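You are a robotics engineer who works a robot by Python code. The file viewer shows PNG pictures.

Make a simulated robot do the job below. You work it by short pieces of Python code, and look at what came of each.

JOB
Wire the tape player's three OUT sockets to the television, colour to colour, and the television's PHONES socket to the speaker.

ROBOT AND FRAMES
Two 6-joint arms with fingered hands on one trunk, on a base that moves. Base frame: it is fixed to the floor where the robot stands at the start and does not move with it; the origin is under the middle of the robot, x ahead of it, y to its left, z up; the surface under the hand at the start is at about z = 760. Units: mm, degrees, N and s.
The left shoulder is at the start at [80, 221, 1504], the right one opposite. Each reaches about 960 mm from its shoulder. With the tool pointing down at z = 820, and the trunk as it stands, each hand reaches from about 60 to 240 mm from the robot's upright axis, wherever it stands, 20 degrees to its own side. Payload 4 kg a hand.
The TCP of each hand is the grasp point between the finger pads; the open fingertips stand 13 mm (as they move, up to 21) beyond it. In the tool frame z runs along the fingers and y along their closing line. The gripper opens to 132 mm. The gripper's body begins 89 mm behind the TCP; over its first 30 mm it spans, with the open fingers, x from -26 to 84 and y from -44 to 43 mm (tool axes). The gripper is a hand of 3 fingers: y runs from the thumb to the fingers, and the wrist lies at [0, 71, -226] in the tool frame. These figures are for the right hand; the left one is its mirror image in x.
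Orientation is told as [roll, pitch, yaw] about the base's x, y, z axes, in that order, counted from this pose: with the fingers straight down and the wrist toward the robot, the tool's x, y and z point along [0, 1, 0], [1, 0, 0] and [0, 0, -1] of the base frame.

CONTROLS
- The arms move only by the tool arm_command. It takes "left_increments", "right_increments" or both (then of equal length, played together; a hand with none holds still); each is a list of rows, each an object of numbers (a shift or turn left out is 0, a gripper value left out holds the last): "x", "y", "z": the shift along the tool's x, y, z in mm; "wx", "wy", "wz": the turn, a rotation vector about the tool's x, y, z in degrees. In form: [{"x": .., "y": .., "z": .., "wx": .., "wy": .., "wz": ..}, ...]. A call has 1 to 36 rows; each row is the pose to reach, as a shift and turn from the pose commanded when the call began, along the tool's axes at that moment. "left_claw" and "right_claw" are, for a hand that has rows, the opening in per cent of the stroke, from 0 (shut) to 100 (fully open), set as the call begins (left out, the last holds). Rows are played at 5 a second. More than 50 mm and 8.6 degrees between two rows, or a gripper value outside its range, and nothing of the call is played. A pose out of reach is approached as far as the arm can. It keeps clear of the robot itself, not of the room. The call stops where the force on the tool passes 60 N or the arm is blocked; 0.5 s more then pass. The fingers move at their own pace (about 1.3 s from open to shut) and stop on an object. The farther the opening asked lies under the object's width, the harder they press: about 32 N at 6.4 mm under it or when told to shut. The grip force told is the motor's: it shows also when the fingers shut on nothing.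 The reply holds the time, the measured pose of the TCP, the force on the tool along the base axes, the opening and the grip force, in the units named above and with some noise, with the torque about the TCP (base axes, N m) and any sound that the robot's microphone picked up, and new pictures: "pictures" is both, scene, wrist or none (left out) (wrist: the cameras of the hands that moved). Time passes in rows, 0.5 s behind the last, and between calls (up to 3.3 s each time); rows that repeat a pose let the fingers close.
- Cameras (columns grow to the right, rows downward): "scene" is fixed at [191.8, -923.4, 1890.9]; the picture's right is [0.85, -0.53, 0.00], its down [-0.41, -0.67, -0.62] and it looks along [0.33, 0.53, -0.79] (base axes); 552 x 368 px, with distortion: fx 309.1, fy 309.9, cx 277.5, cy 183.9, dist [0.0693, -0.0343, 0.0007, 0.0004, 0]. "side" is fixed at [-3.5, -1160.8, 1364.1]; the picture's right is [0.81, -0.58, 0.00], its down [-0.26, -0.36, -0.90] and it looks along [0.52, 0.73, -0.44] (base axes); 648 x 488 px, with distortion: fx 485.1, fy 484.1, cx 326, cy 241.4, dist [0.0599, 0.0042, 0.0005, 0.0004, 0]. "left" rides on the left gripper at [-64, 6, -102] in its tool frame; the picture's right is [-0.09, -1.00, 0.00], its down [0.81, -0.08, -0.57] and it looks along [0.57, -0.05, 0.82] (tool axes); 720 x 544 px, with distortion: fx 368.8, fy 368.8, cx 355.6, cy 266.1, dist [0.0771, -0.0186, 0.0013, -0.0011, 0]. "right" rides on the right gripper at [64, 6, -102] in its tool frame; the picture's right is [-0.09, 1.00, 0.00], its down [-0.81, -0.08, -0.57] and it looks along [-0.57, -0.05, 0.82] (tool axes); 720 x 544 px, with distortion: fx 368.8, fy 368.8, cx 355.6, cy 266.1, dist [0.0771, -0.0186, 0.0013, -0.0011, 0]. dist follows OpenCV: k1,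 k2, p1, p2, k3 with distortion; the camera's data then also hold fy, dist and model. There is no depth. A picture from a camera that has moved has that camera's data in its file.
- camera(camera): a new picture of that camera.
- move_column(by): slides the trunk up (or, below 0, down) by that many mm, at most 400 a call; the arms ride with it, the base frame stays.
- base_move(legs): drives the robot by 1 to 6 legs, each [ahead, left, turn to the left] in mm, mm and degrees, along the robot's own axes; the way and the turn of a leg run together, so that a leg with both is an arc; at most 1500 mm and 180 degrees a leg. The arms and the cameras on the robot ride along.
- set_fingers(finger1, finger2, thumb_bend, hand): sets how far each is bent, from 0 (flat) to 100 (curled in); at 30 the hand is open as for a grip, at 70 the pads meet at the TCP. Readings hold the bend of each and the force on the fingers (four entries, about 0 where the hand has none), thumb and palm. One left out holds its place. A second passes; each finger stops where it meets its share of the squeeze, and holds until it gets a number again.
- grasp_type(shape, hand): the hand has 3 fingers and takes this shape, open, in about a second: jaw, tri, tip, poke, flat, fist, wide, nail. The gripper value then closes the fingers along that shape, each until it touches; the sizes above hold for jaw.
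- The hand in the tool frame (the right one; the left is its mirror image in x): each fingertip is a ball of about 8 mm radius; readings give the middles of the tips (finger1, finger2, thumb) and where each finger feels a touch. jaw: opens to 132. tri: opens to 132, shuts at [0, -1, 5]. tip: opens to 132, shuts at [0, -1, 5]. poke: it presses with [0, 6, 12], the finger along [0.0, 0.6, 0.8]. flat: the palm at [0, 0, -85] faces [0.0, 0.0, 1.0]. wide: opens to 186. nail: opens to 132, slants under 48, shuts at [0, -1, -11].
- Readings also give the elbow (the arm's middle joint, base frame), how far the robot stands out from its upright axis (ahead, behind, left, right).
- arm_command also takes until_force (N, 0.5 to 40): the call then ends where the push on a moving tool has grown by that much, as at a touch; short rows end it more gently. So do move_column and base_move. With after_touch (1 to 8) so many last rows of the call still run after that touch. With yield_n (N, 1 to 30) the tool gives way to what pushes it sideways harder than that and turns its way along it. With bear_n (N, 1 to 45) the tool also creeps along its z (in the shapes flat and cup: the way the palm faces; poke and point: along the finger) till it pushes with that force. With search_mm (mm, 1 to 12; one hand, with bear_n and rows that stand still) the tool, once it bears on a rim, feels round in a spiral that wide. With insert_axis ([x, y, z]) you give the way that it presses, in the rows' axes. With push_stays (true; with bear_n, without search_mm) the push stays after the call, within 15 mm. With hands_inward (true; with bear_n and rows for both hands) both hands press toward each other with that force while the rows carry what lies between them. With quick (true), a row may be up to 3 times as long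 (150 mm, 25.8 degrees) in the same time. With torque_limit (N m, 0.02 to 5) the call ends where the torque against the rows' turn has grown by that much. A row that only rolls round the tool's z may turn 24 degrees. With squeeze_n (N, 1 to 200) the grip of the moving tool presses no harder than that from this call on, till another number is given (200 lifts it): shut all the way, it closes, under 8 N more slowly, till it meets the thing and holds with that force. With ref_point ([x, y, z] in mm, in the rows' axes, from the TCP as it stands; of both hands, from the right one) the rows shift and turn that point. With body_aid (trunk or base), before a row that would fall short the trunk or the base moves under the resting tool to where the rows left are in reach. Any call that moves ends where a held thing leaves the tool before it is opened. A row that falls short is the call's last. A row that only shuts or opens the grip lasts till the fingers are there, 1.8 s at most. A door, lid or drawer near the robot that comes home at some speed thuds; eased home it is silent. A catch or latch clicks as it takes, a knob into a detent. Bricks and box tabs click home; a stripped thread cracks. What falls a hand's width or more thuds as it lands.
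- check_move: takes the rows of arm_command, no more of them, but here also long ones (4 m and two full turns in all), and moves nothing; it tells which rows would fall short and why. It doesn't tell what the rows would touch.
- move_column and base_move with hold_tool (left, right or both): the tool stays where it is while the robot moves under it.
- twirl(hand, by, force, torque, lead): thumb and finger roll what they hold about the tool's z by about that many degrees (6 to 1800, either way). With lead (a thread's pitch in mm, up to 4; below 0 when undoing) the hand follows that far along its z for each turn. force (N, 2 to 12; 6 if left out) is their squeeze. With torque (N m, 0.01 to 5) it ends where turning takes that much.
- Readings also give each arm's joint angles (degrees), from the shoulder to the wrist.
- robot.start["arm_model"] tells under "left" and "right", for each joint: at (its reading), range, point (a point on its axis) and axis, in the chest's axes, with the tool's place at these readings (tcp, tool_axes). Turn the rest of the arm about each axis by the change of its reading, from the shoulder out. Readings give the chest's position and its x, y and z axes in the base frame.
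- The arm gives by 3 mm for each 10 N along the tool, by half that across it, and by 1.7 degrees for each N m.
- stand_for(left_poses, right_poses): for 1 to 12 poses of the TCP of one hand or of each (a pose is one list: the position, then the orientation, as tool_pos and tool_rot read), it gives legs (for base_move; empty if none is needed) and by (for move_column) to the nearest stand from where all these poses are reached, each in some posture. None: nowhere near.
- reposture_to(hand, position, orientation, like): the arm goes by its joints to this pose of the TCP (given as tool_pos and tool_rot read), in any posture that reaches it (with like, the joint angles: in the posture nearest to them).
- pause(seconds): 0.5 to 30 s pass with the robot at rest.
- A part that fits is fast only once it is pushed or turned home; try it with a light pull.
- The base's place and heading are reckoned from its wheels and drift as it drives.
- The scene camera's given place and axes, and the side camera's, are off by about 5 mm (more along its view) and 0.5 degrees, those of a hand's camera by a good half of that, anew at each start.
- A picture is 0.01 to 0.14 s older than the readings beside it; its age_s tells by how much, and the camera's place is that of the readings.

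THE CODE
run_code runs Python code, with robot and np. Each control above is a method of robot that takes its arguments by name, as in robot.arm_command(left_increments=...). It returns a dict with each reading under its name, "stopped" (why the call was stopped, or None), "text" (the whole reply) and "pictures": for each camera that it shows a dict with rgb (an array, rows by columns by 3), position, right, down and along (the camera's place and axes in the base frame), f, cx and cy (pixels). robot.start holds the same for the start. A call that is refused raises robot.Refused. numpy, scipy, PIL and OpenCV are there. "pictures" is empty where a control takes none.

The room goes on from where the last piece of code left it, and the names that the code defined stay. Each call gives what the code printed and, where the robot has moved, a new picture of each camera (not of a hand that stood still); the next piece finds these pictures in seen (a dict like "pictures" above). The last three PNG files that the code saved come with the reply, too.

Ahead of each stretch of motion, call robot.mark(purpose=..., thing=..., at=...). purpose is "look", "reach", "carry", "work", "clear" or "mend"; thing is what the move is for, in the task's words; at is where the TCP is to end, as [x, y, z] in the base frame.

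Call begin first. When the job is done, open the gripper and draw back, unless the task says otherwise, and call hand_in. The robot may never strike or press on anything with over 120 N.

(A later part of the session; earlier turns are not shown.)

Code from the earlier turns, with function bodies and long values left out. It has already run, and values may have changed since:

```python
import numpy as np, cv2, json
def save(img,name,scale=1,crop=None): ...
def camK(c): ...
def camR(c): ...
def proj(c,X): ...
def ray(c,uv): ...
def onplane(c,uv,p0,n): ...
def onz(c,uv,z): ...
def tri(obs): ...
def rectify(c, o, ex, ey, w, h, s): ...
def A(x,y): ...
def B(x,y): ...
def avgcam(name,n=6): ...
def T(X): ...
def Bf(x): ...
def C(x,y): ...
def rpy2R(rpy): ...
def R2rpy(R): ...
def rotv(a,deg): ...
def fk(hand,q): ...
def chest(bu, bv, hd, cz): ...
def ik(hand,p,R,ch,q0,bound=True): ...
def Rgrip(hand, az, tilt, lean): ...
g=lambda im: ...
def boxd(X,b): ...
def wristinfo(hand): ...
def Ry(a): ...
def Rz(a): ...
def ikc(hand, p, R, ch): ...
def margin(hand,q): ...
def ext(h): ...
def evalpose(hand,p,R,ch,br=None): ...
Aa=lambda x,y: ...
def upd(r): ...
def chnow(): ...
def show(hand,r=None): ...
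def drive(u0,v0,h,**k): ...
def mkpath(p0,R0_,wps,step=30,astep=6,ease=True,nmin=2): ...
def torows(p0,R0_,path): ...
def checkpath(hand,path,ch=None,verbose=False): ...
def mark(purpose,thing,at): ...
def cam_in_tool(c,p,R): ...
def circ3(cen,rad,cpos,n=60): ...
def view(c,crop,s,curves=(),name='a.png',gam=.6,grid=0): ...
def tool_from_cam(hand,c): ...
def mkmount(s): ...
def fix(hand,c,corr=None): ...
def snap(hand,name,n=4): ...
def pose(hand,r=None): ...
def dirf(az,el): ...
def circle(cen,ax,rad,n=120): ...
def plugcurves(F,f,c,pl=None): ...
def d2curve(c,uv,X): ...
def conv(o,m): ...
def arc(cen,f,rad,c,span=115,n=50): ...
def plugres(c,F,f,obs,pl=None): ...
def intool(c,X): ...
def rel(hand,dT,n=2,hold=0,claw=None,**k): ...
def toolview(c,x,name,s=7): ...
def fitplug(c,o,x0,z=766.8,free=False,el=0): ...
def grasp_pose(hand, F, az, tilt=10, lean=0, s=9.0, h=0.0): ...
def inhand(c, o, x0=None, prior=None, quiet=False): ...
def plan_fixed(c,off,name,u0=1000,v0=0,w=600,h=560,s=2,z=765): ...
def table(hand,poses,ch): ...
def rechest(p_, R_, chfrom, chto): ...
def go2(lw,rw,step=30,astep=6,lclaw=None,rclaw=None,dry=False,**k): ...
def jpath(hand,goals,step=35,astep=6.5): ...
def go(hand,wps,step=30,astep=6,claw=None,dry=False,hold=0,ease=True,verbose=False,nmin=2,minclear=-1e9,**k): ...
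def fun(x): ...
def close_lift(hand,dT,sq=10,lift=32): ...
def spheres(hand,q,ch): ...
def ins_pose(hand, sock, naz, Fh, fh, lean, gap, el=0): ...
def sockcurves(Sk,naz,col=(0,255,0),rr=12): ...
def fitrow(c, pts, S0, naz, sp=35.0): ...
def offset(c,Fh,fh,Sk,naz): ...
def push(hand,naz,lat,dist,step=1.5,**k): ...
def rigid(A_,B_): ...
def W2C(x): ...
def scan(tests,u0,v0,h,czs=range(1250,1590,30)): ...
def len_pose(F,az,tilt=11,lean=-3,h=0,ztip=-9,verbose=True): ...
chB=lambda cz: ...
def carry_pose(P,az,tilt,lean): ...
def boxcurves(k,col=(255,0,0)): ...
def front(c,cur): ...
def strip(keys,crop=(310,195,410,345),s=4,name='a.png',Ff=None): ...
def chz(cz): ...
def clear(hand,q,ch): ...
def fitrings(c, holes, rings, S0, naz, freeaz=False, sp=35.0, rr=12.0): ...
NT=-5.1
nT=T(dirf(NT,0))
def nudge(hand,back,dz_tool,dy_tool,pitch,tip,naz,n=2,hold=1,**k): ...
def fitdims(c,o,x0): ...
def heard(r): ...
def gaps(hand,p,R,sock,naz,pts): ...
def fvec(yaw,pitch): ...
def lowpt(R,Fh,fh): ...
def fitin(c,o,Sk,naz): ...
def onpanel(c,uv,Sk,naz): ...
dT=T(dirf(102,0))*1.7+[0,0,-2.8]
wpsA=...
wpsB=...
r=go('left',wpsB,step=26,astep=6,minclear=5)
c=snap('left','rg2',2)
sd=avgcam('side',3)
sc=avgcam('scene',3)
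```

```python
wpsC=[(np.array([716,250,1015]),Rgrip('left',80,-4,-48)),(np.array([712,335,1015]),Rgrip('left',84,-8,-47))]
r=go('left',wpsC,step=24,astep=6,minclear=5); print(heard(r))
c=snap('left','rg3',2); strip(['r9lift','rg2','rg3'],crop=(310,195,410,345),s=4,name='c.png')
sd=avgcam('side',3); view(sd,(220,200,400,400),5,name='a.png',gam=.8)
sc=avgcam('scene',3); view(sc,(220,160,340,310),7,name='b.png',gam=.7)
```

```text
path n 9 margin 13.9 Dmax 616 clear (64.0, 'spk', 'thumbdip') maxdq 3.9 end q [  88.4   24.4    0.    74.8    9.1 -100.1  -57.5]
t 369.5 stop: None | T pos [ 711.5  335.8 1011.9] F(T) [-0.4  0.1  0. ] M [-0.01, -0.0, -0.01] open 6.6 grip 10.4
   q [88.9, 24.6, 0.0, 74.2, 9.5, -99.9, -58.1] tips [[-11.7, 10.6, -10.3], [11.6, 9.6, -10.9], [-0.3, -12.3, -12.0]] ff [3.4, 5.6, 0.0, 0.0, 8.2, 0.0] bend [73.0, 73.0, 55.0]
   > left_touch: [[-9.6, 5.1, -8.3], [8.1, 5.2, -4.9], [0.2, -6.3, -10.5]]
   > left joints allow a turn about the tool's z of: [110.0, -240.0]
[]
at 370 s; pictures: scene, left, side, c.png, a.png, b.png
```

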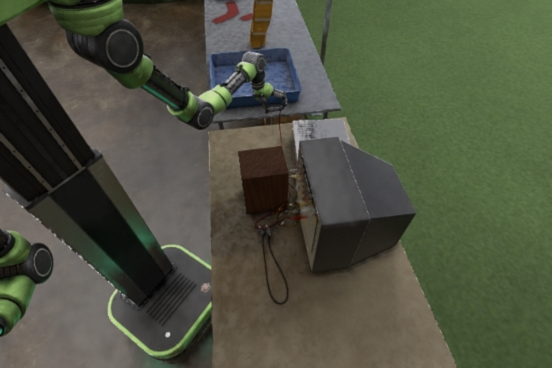

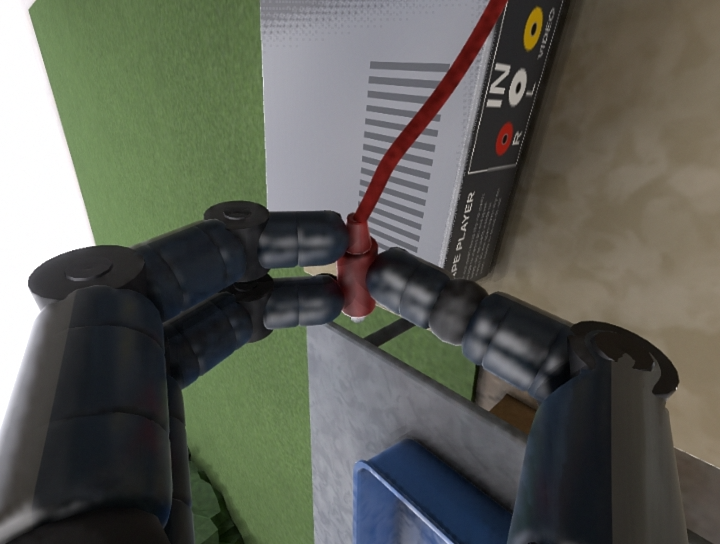

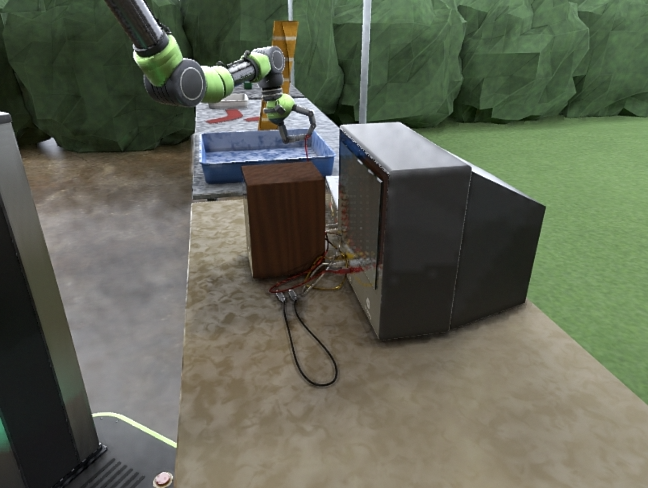

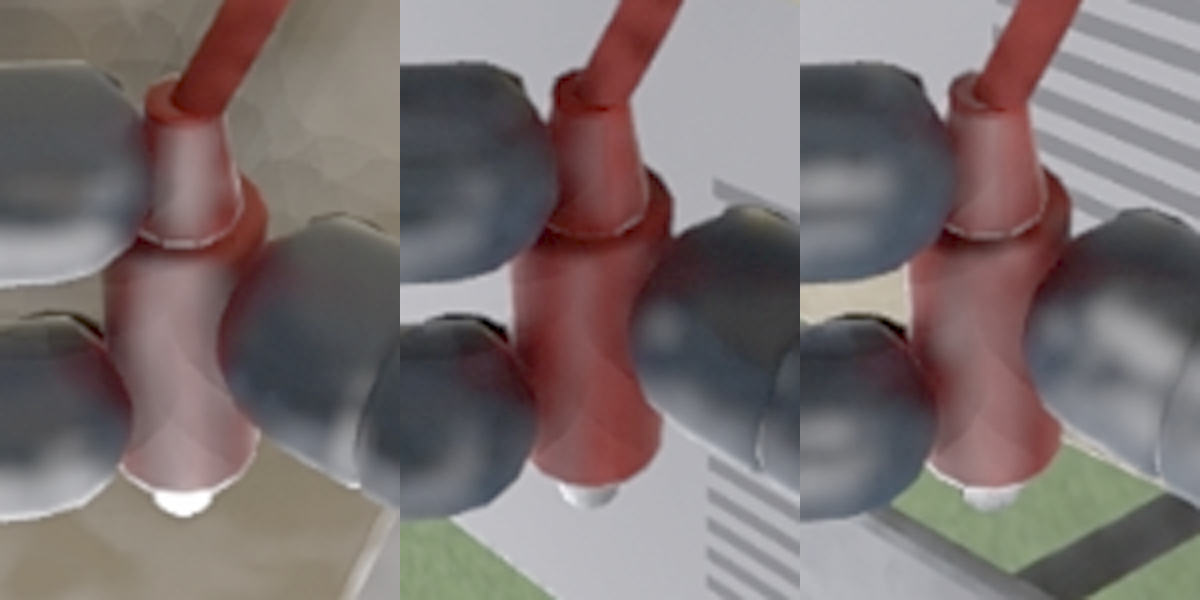

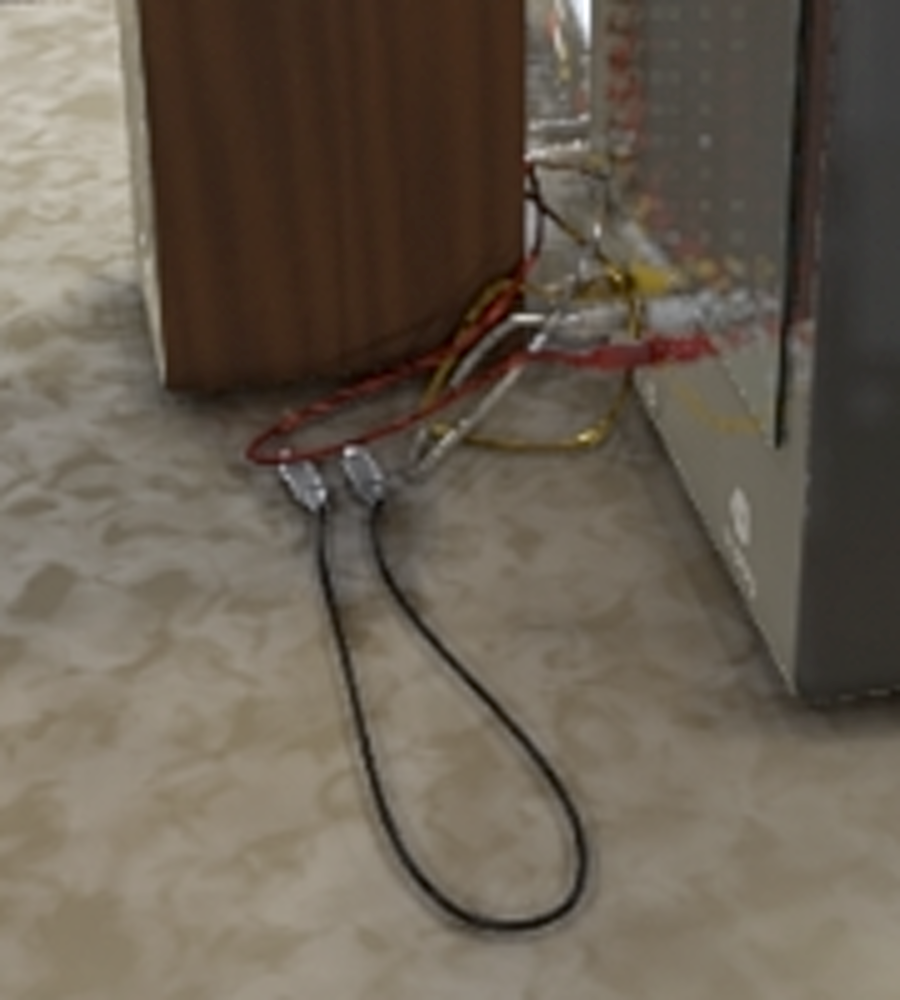

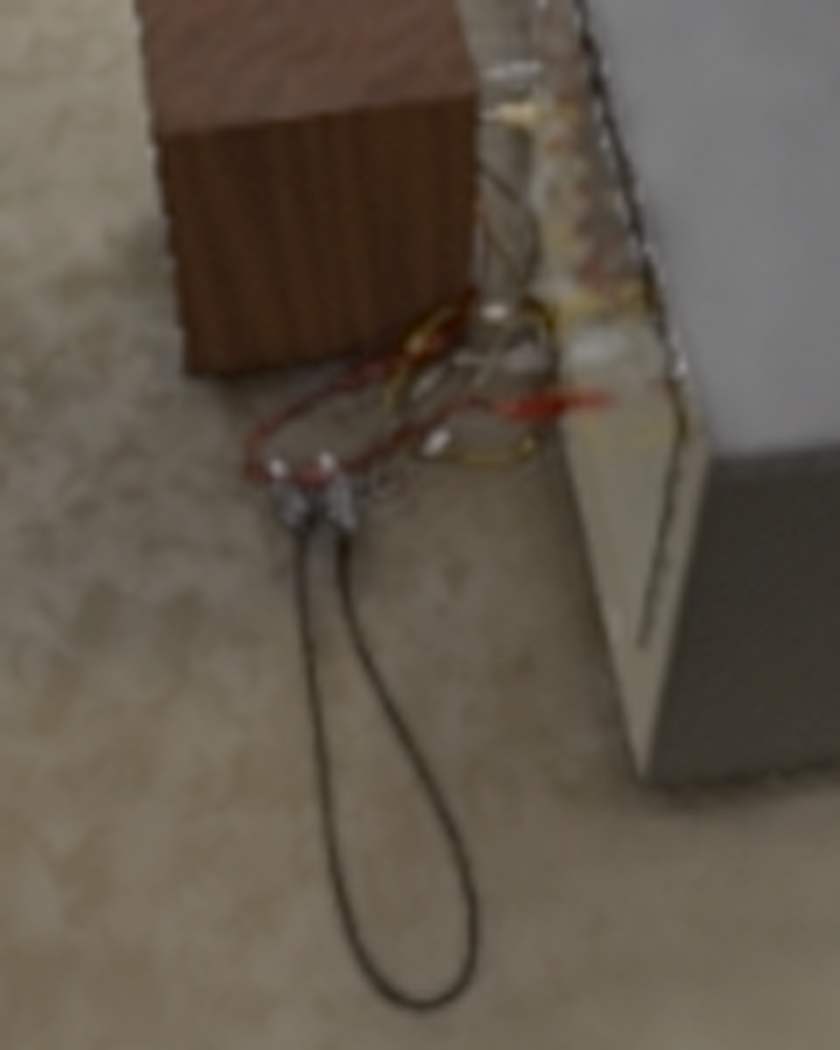

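```python
f=view(c,(300,190,420,340),7)
Str=np.array([758.4,177.5,803.7])
pi_,Ri=ins_pose('left',Str,NT,np.array([20,-2,-3]),fvec(-5.5,9),-30,22); print(pi_)
wpsD=[(np.array([702,398,1005]),Rgrip('left',82,-6,-46)),(np.array([668,385,930]),Rgrip('left',64,0,-42)),(np.array([664,300,880]),Rgrip('left',32,5,-36)),(np.array([692,222,870]),Rgrip('left',4,8,-32)),(pi_+[0,0,70],Ri)]
go('left',wpsD,step=28,astep=6.5,dry=True,verbose=True)
ch=(chnow()[0]+[0,0,-70],chnow()[1]); table('left',[('ins',pi_,Ri),('in',pi_+nT*22,Ri)],ch)
```

```text
[716.9 178.  798.5]
0 [ 710.   352.7 1011.3] [ 89.6  26.5   0.   71.    8.9 -98.7 -59.2] 628 (181.0, 'spk', 'upper')
1 [ 705.3  384.  1009. ] [ 91.7  30.2   0.   64.8   8.1 -96.3 -62. ] 646 (184.3, 'tape', 'thumbdip')
2 [ 702.   398.  1005.1] [ 92.6  31.8   0.   61.8   7.3 -94.6 -63.4] 654 (184.0, 'tape', 'thumbdip')
3 [696.3 396.3 989.8] [ 92.6  31.9   0.   59.3   5.6 -92.  -67.9] 661 (175.9, 'tape', 'thumbdip')
4 [683.5 391.4 961.3] [ 92.9  31.1   0.   56.4   3.9 -87.8 -72.8] 668 (164.6, 'tape', 'thumbdip')
5 [670.7 386.1 934.9] [ 93.2  30.4   0.   53.5   2.3 -83.7 -77.4] 674 (147.7, 'tape', 'dip')
6 [663.  379.8 920. ] [ 93.1  30.2   0.   51.6   1.1 -80.9 -82.6] 679 (139.4, 'tape', 'dip')
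7 [658.9 365.5 907.1] [ 92.2  29.1   0.   51.5  -0.  -78.8 -87.3] 679 (131.2, 'tape', 'dip')
8 [657.7 345.8 896. ] [ 90.6  27.4   0.   52.6  -1.  -77.4 -91.3] 676 (122.5, 'tape', 'dip')
9 [659.2 324.4 887.2] [ 88.6  25.8   0.   54.1  -2.1 -76.3 -94.8] 673 (114.0, 'tape', 'dip')
10 [662.7 304.7 881.1] [ 86.3  24.6   0.   55.2  -3.1 -75.3 -98.1] 671 (106.0, 'tape', 'dip')
11 [667.7 288.2 877.6] [  84.3   24.     0.    55.6   -3.6  -74.1 -101.8] 670 (99.4, 'tape', 'dip')
12 [673.2 271.3 874.7] [  82.3   23.5    0.    56.1   -3.8  -73.  -105.5] 669 (93.1, 'tape', 'dip')
13 [679.4 254.  872.5] [  80.1   23.1    0.    56.5   -4.   -71.9 -109.1] 667 (87.0, 'tape', 'dip')
14 [686.2 236.1 870.9] [  77.7   22.8    0.    56.9   -4.2  -70.8 -112.5] 667 (80.9, 'tape', 'dip')
15 [693.9 217.8 869.8] [  75.3   22.4    0.    57.3   -4.1  -69.7 -115.9] 666 (65.0, 'spk', 'knuckle')
16 [703.9 199.1 869. ] [  73.    22.     0.    57.7   -3.2  -67.7 -119.4] 665 (47.4, 'spk', 'knuckle')
17 [712.6 184.8 868.6] [  71.2   22.     0.    57.7   -2.6  -66.2 -121.9] 665 (34.8, 'spk', 'knuckle')
18 [716.9 178.  868.5] [  70.3   22.1    0.    57.6   -2.3  -65.4 -123.1] 665 (29.4, 'spk', 'knuckle')
path n 19 margin 13.8 Dmax 679 clear (29.4, 'spk', 'knuckle') maxdq 6.1 end q [  70.3   22.1    0.    57.6   -2.3  -65.4 -123.1]
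   ins [  70.3   22.1    0.    57.6   -2.3  -65.4 -123.1] m 37 D 665 (25.4, 'tape', 'dip')
   in [  68.9   26.     0.    51.4   -2.7  -63.2 -121.5] m 38 D 679 (3.5, 'tape', 'dip')
at 370 s; pictures: a.png
```

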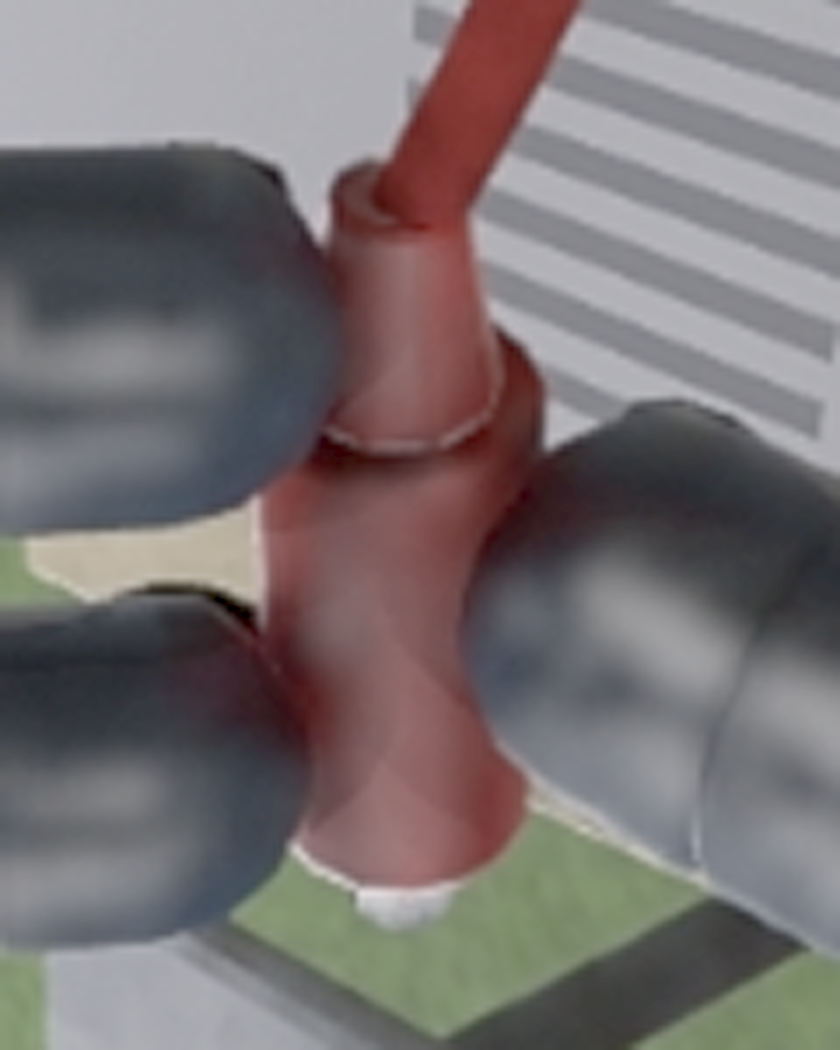

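```python
r=go('left',wpsD,step=28,astep=6.5,minclear=10); print(heard(r))
c=snap('left','rg4',2); view(c,(0,0,720,544),2,name='b.png')
sd=avgcam('side',3); view(sd,(220,200,400,400),5,name='a.png',gam=.8)
strip(['r9lift','rg3','rg4'],crop=(310,195,410,345),s=4,name='c.png')
```

```text
path n 19 margin 13.8 Dmax 679 clear (29.4, 'spk', 'knuckle') maxdq 6.1 end q [  70.3   22.1    0.    57.6   -2.3  -65.4 -123.1]
t 373.8 stop: None | T pos [719.  180.1 870.4] F(T) [-0.9  0.7 -0.7] M [0.03, 0.05, 0.0] open 6.6 grip 10.1
   q [71.2, 22.1, 0.0, 58.0, -1.6, -66.1, -124.2] tips [[-11.7, 10.6, -10.3], [11.6, 9.6, -10.9], [-0.3, -11.1, -12.5]] ff [3.5, 4.7, 0.0, 0.1, 7.7, 0.0] bend [73.0, 73.0, 55.0]
   > left_touch: [[-9.4, 5.4, -8.5], [8.1, 5.4, -5.0], [0.4, -6.0, -9.7]]
   > left joints allow a turn about the tool's z of: [30.0, -60.0]
[]
at 374 s; pictures: scene, left, side, b.png, a.png, c.png
```

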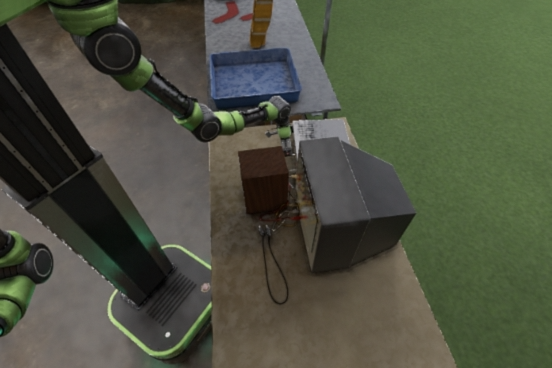

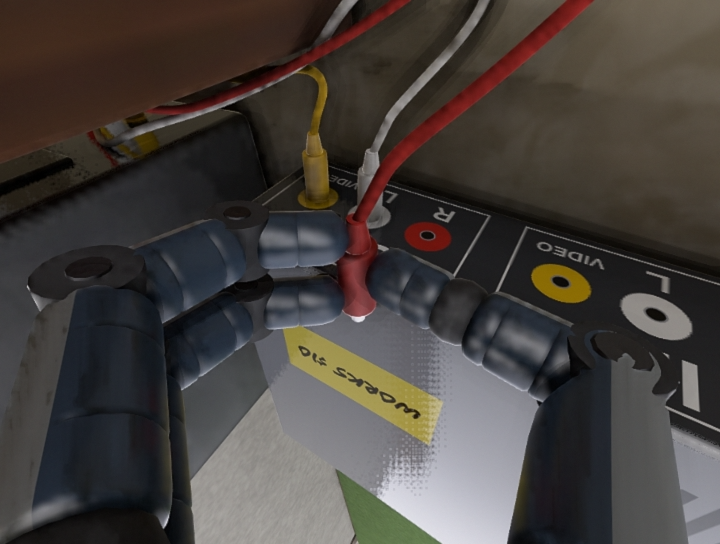

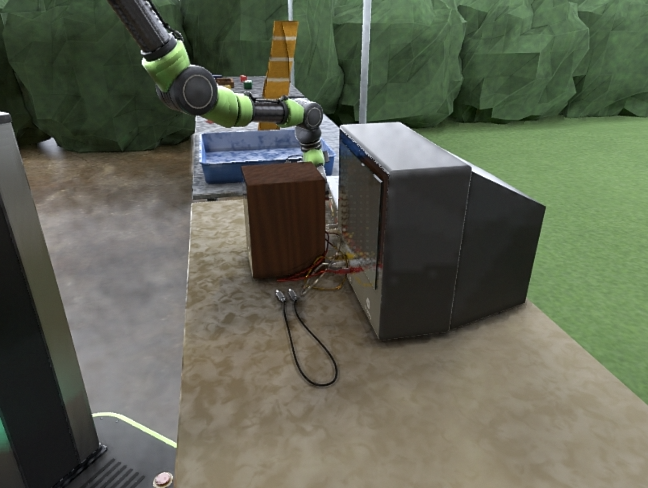

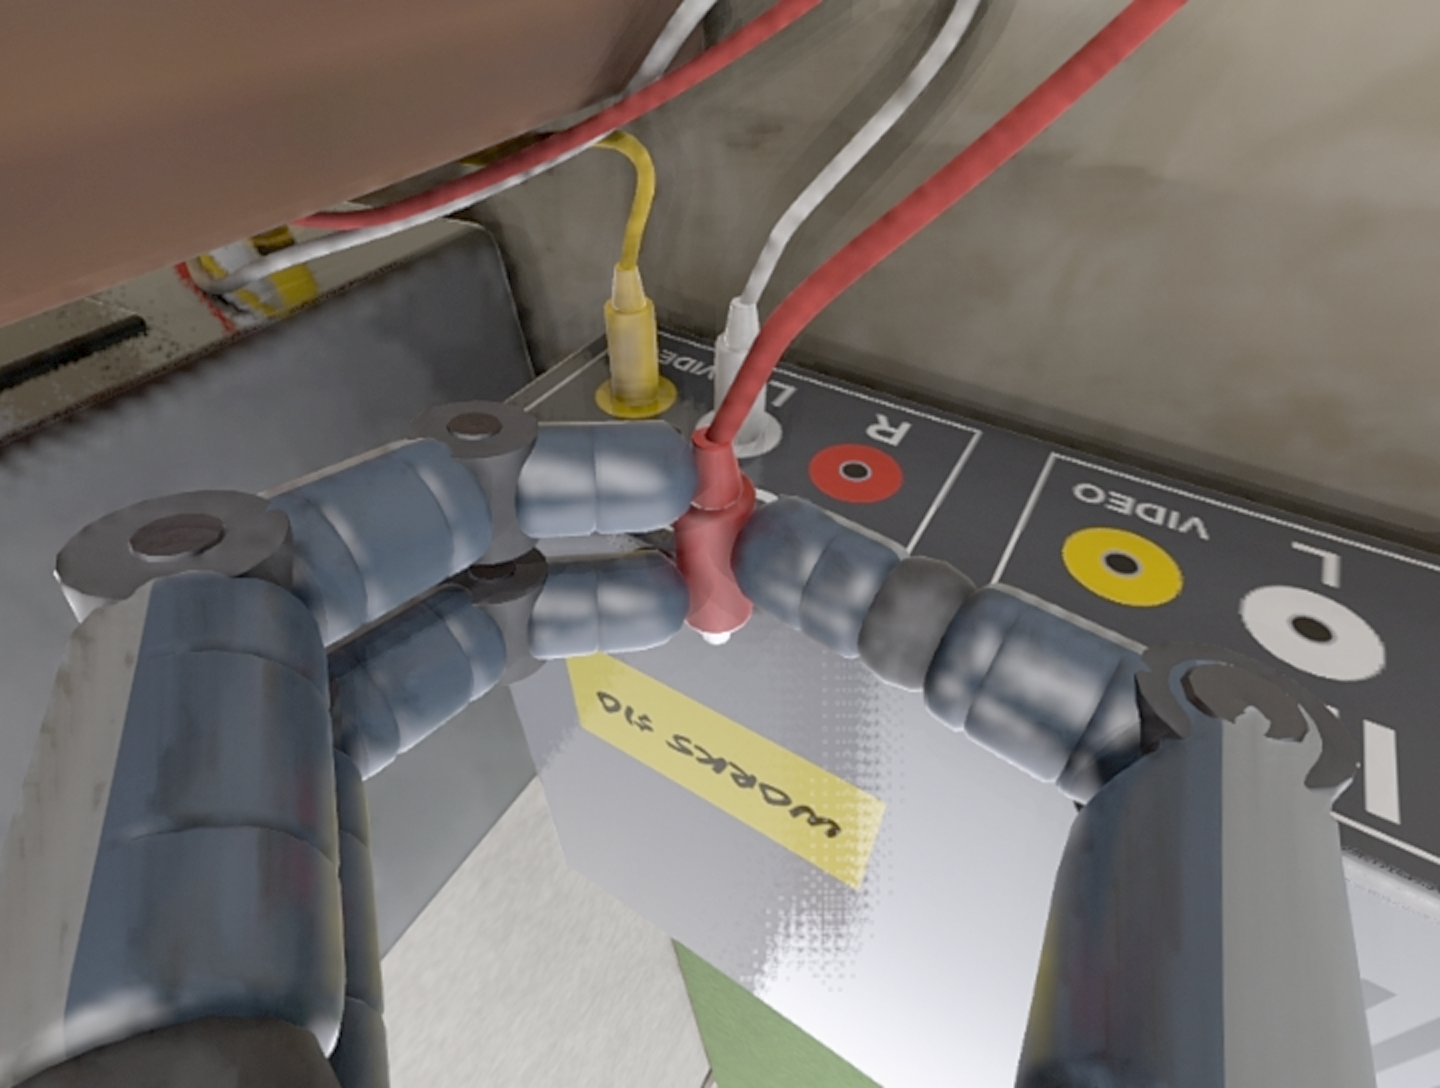

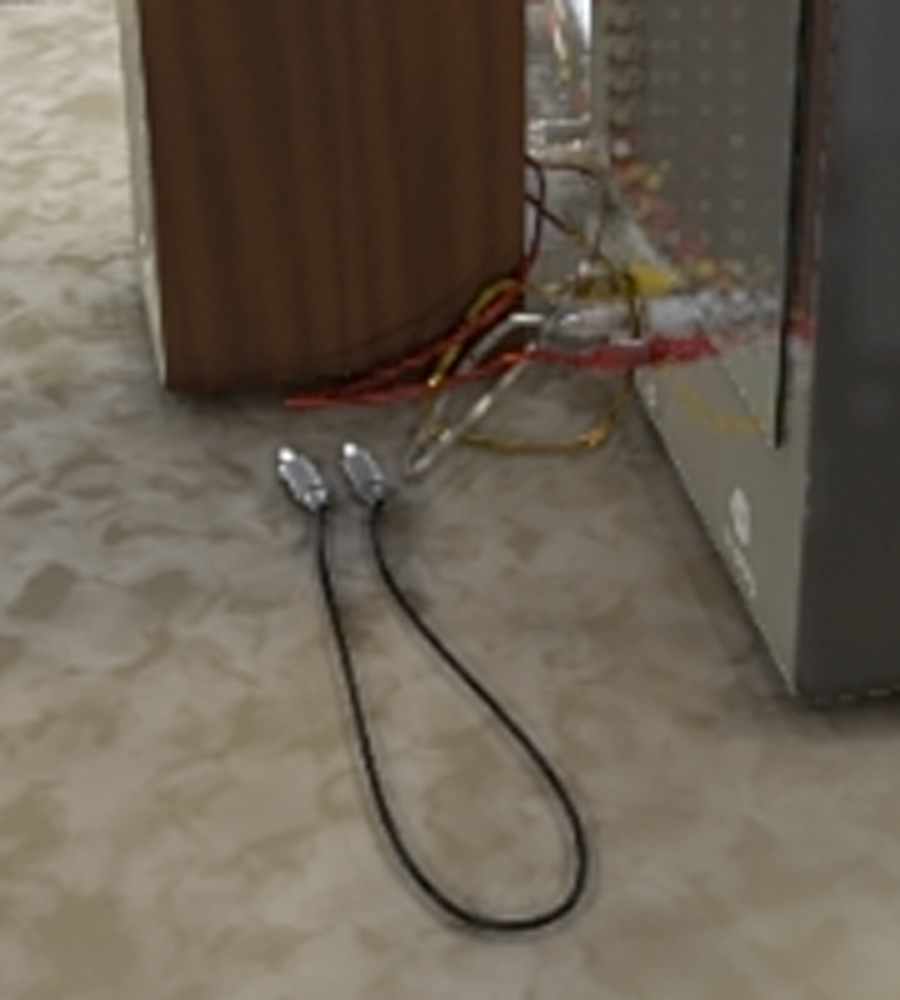

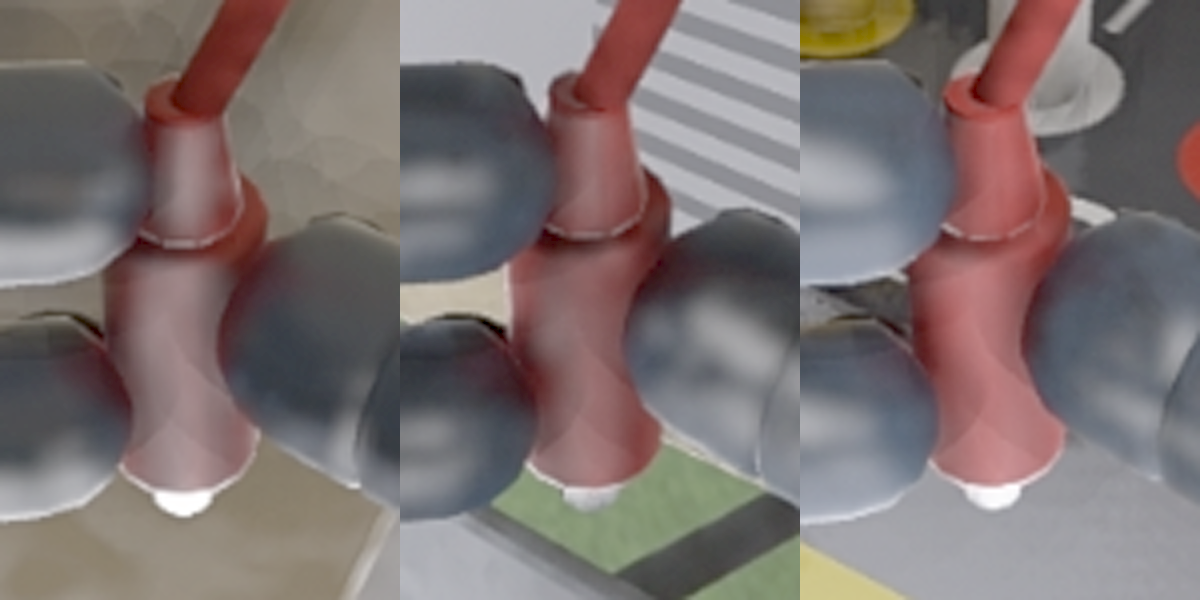

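```python
r=upd(robot.move_column(by=-71)); show('left'); print(r['chest position'])
c=snap('left','rt1'); f=view(c,(280,190,460,400),5)
```

```text
t 375.3 stop: None | T pos [719.7 180.  799.2] F(T) [-0.7 -0.2 -0.4] M [-0.01, 0.02, -0.01] open 6.6 grip 9.7
   q [70.9, 22.0, 0.0, 58.3, -2.0, -66.0, -123.8] tips [[-11.7, 10.6, -10.3], [11.6, 9.6, -10.9], [-0.3, -11.1, -12.5]] ff [3.3, 4.6, 0.0, 0.0, 7.7, 0.0] bend [73.0, 73.0, 55.0]
   > left_touch: [[-10.1, 4.6, -8.3], [7.7, 5.6, -4.6], [0.7, -5.8, -9.9]]
[-15.6, -137.0, 1455.6]
at 375 s; pictures: scene, right, left, side, a.png
```

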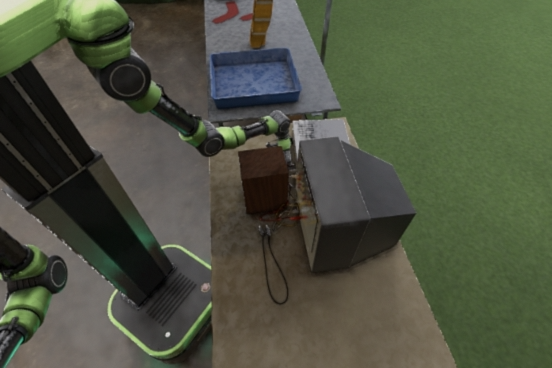

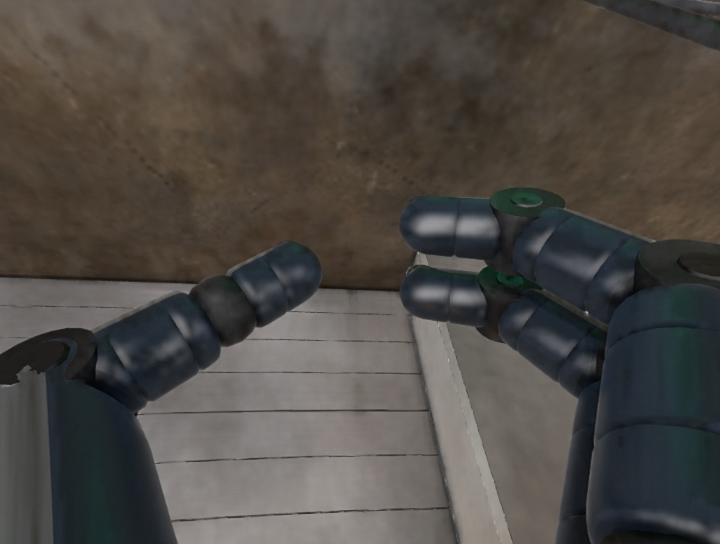

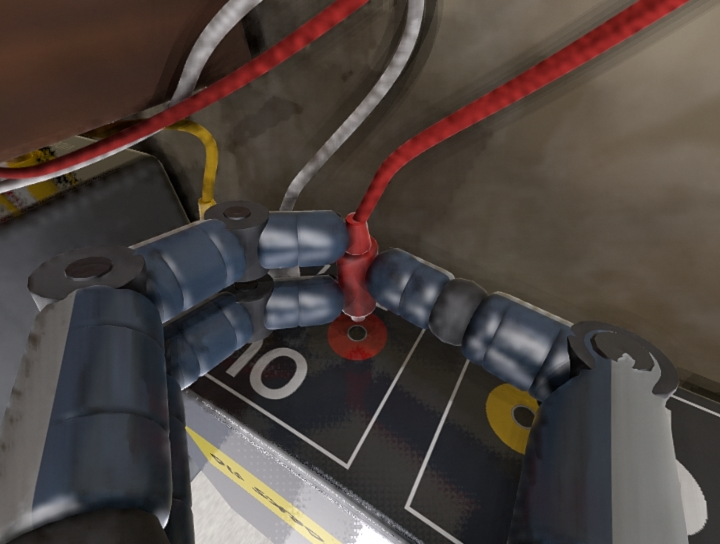

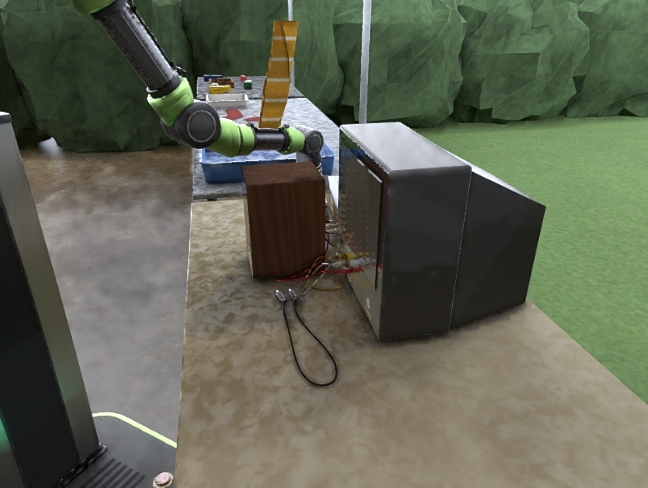

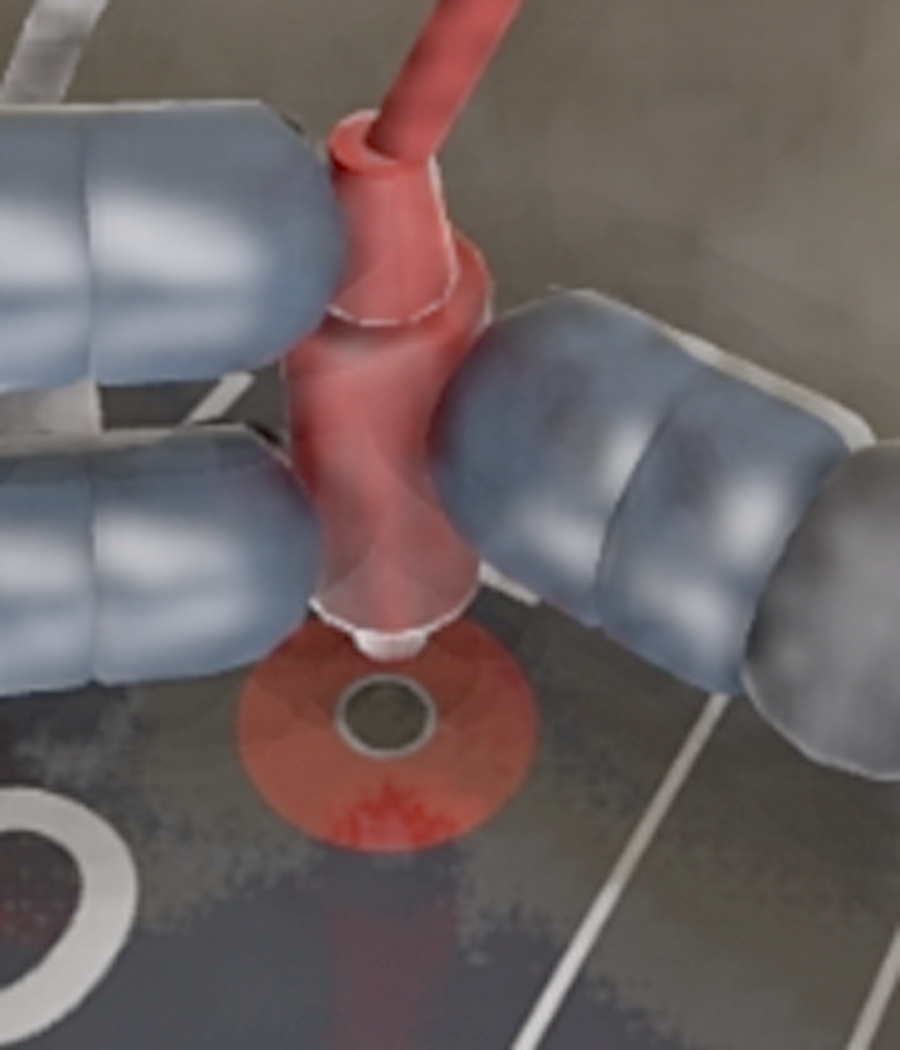

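```python
holes={0:f(386,716)}
rings={0:[f(237,725),f(258,660),f(295,622),f(270,800),f(330,842),f(390,853),f(460,838),f(515,795),f(539,725),f(520,660),f(480,622)]}
Sk=fitrings(c,holes,rings,Str,NT)
o={'S':[f(286,375),f(291,445),f(493,290),f(492,315),f(481,575)],'F':[f(315,608),f(355,630),f(425,629),f(465,605)],'T':[f(392,661),f(358,645),f(425,643)],'B':[f(462,238),f(485,265)],'E':[f(355,174),f(395,174),f(328,145)]}
Fh,fh=inhand(c,o,prior=(-6,.7,10,2))
d=offset(c,Fh,fh,Sk,NT)
n=dirf(NT,0); Fw=c['tool'][0]+c['tool'][1]@Fh; fw=c['tool'][1]@fh
Fm=Fw-2*n*((Fw-Bf(Sk))@n); fm=fw-2*n*(fw@n)
view(c,(280,190,460,420),5,plugcurves(Fw,fw,c)+sockcurves(Sk,NT)+[(x,(255,255,0)) for x,_ in plugcurves(Fm,fm,c)])
```

```text
socket [756.9 179.2 804.4] res [0.5, 0.1, 0.3, 0.2, -0.4, 0.6, -0.2, -0.4, -0.3, 0.0, 0.4, -0.1, -0.2]
in hand F [20.3 -2.7 -2.2] yaw -6.2 pitch 9.3 zc -5.5 sd [0.4 0.1 0.4 0.2 0.4] maxres 1.13 tip [30.1 -3.7 -0.6]
tip rel socket: along -8.4 left 0.2 up -0.1 | axis yaw 0.6 pitch -0.7
at 375 s; pictures: a.png
```

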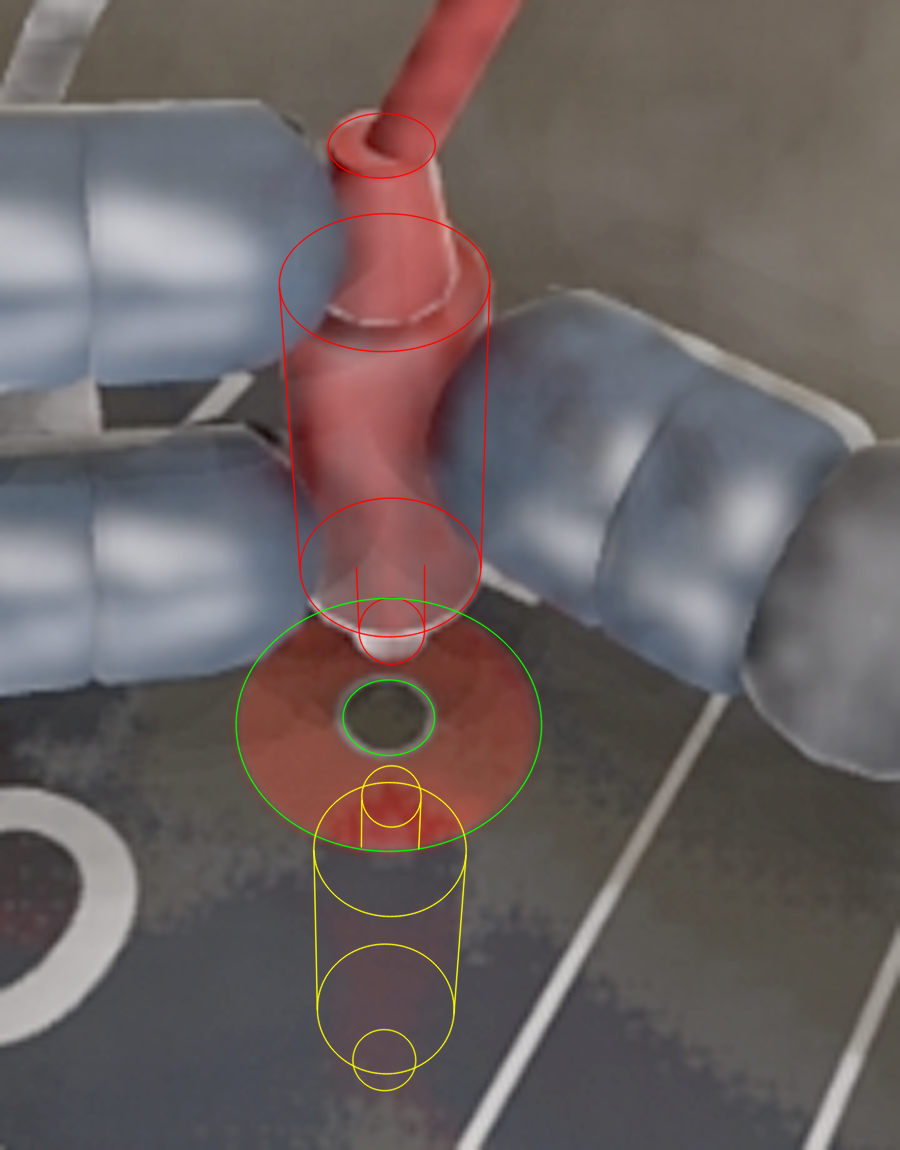

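```python
Str=Sk
mark('work','red plug into the tape player OUT socket',T(c['tool'][0])+nT*18.4)
r=push('left',NT,(-d[1],-d[2]+0.2),19,step=1.6,until_force=4.5)
print(heard(r))
c=snap('left','rt2',6); f=view(c,(290,190,430,380),6,gam=.5); offset(c,Fh,fh,Sk,NT)
strip(['rt1','rt2'],crop=(300,195,420,365),s=4,name='c.png',Ff=(Fh,fh))
```

```text
t 378.4 stop: stopped in row 13 (left hand): the force on the tool changed by as much as was asked; the commanded pose now lies on the row's line, as far along as the tool got | T pos [732.1 178.  799.1] F(T) [-1.   0.4  0.2] M [-0.05, -0.01, -0.01] open 6.7 grip 10.2
   q [70.0, 24.2, 0.0, 54.6, -2.3, -64.6, -122.7] tips [[-11.7, 10.6, -10.3], [11.6, 9.6, -10.9], [-0.3, -11.1, -12.5]] ff [3.6, 5.1, 0.1, 0.1, 7.9, 0.0] bend [73.0, 73.0, 55.0]
   > left_touch: [[-8.2, 4.7, -7.7], [8.1, 4.9, -4.9], [0.1, -6.4, -9.5]]
   > left joints allow a turn about the tool's z of: [40.0, -50.0]
   > stopped in row 13 (left hand): the force on the tool changed by as much as was asked; the commanded pose now lies on the row's line, as far along as the tool got
[]
tip rel socket: along 4.2 left -1.4 up -1.4 | axis yaw 0.5 pitch -0.7
at 378 s; pictures: scene, left, side, a.png, c.png
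```

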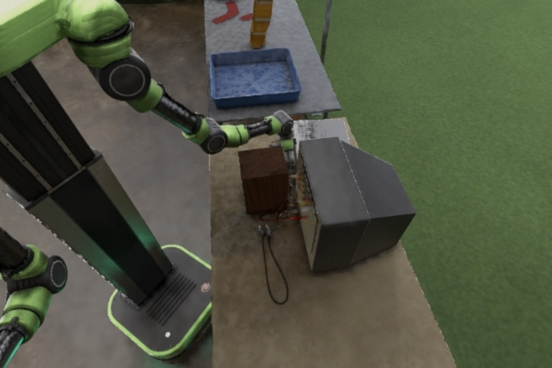

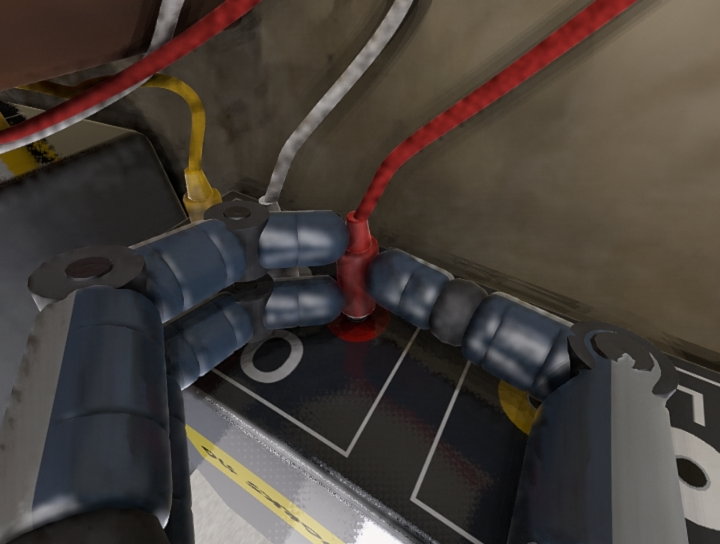

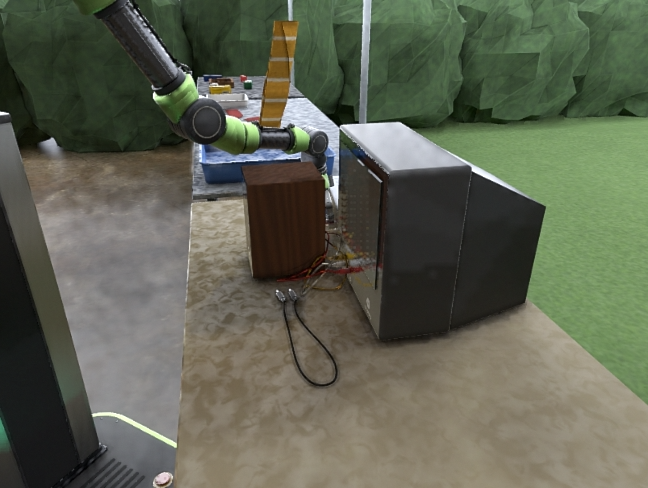

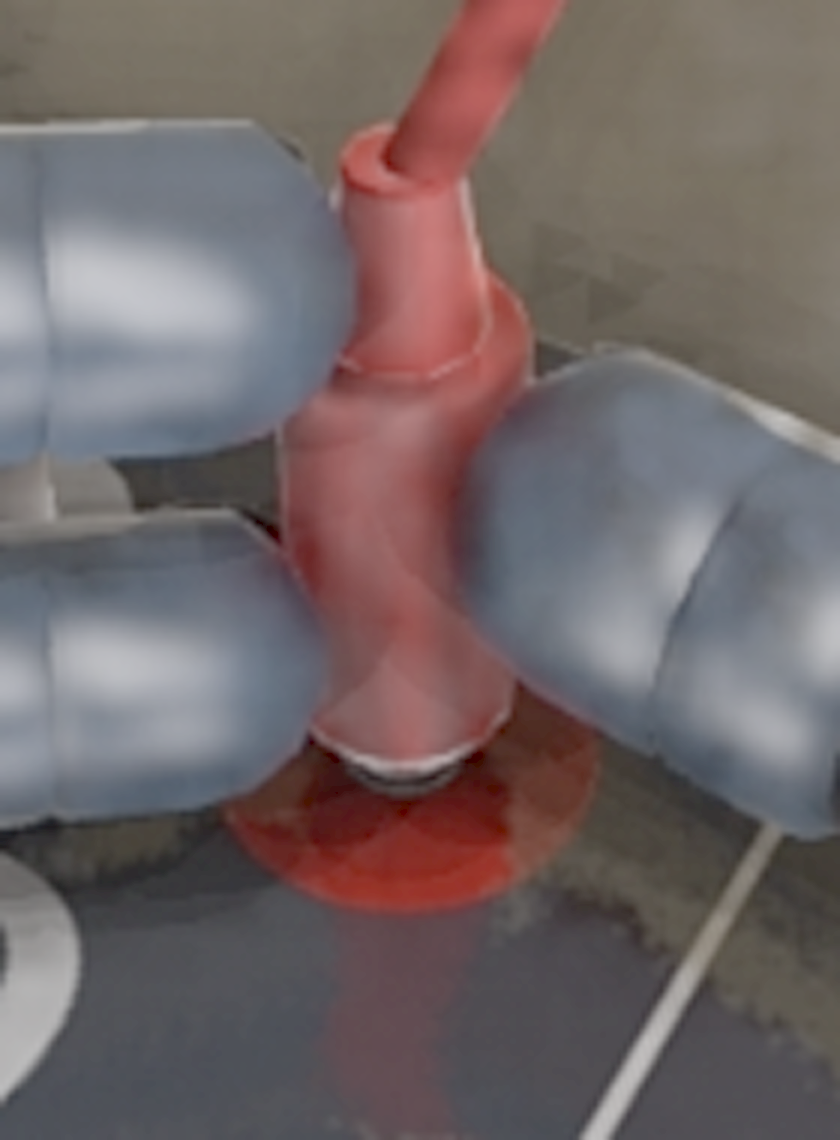

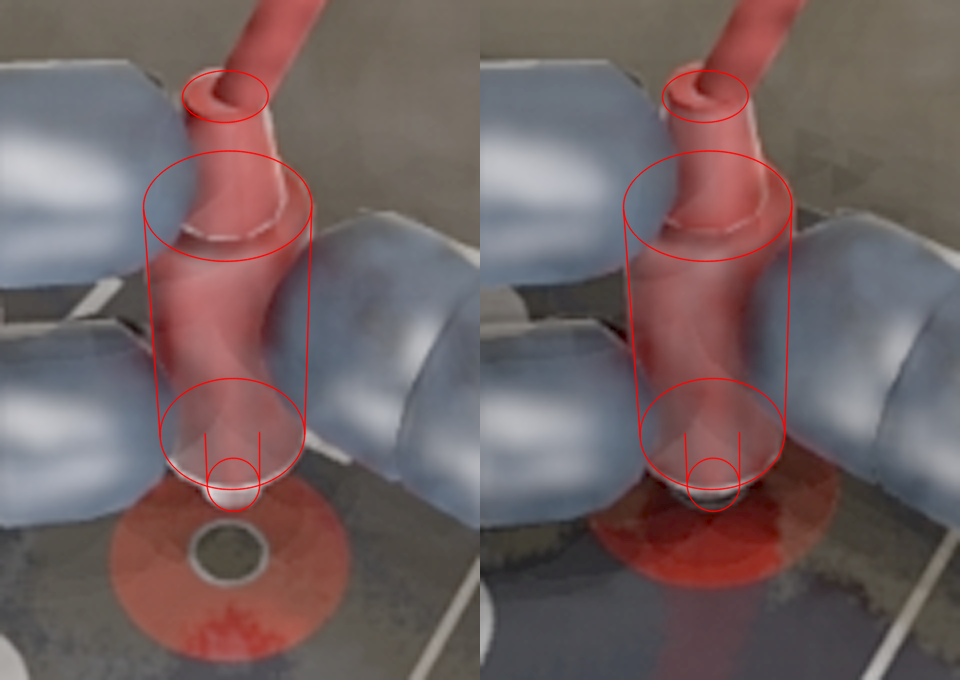

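```python
r=push('left',NT,(0.25,0.45),17,step=1.2,until_force=15,squeeze_n=14)
print(heard(r))
c=snap('left','rt3',4); strip(['rt2','rt3'],crop=(290,190,430,380),s=4,name='c.png')
```

```text
t 382.3 stop: stopped in row 16 (left hand): the force on the tool changed by as much as was asked; the commanded pose now lies on the row's line, as far along as the tool got | T pos [737.8 178.5 798.7] F(T) [-6.3  0.2  1.7] M [-0.02, -0.04, 0.03] open 6.3 grip 13.9
   q [69.6, 25.9, 0.0, 52.0, -2.5, -63.9, -122.1] tips [[-11.7, 10.6, -10.3], [11.9, 10.8, -11.8], [-0.3, -11.4, -13.1]] ff [8.0, 8.0, 0.0, 0.0, 12.0, 0.1] bend [73.0, 73.0, 56.0]
   > left_touch: [[-8.2, 5.8, -7.1], [6.9, 4.6, -4.9], [-0.4, -6.1, -10.1]]
   > left joints allow a turn about the tool's z of: [40.0, -40.0]
   > heard: snap
   > stopped in row 16 (left hand): the force on the tool changed by as much as was asked; the commanded pose now lies on the row's line, as far along as the tool got
['heard: snap']
at 382 s; pictures: scene, left, side, c.png
```

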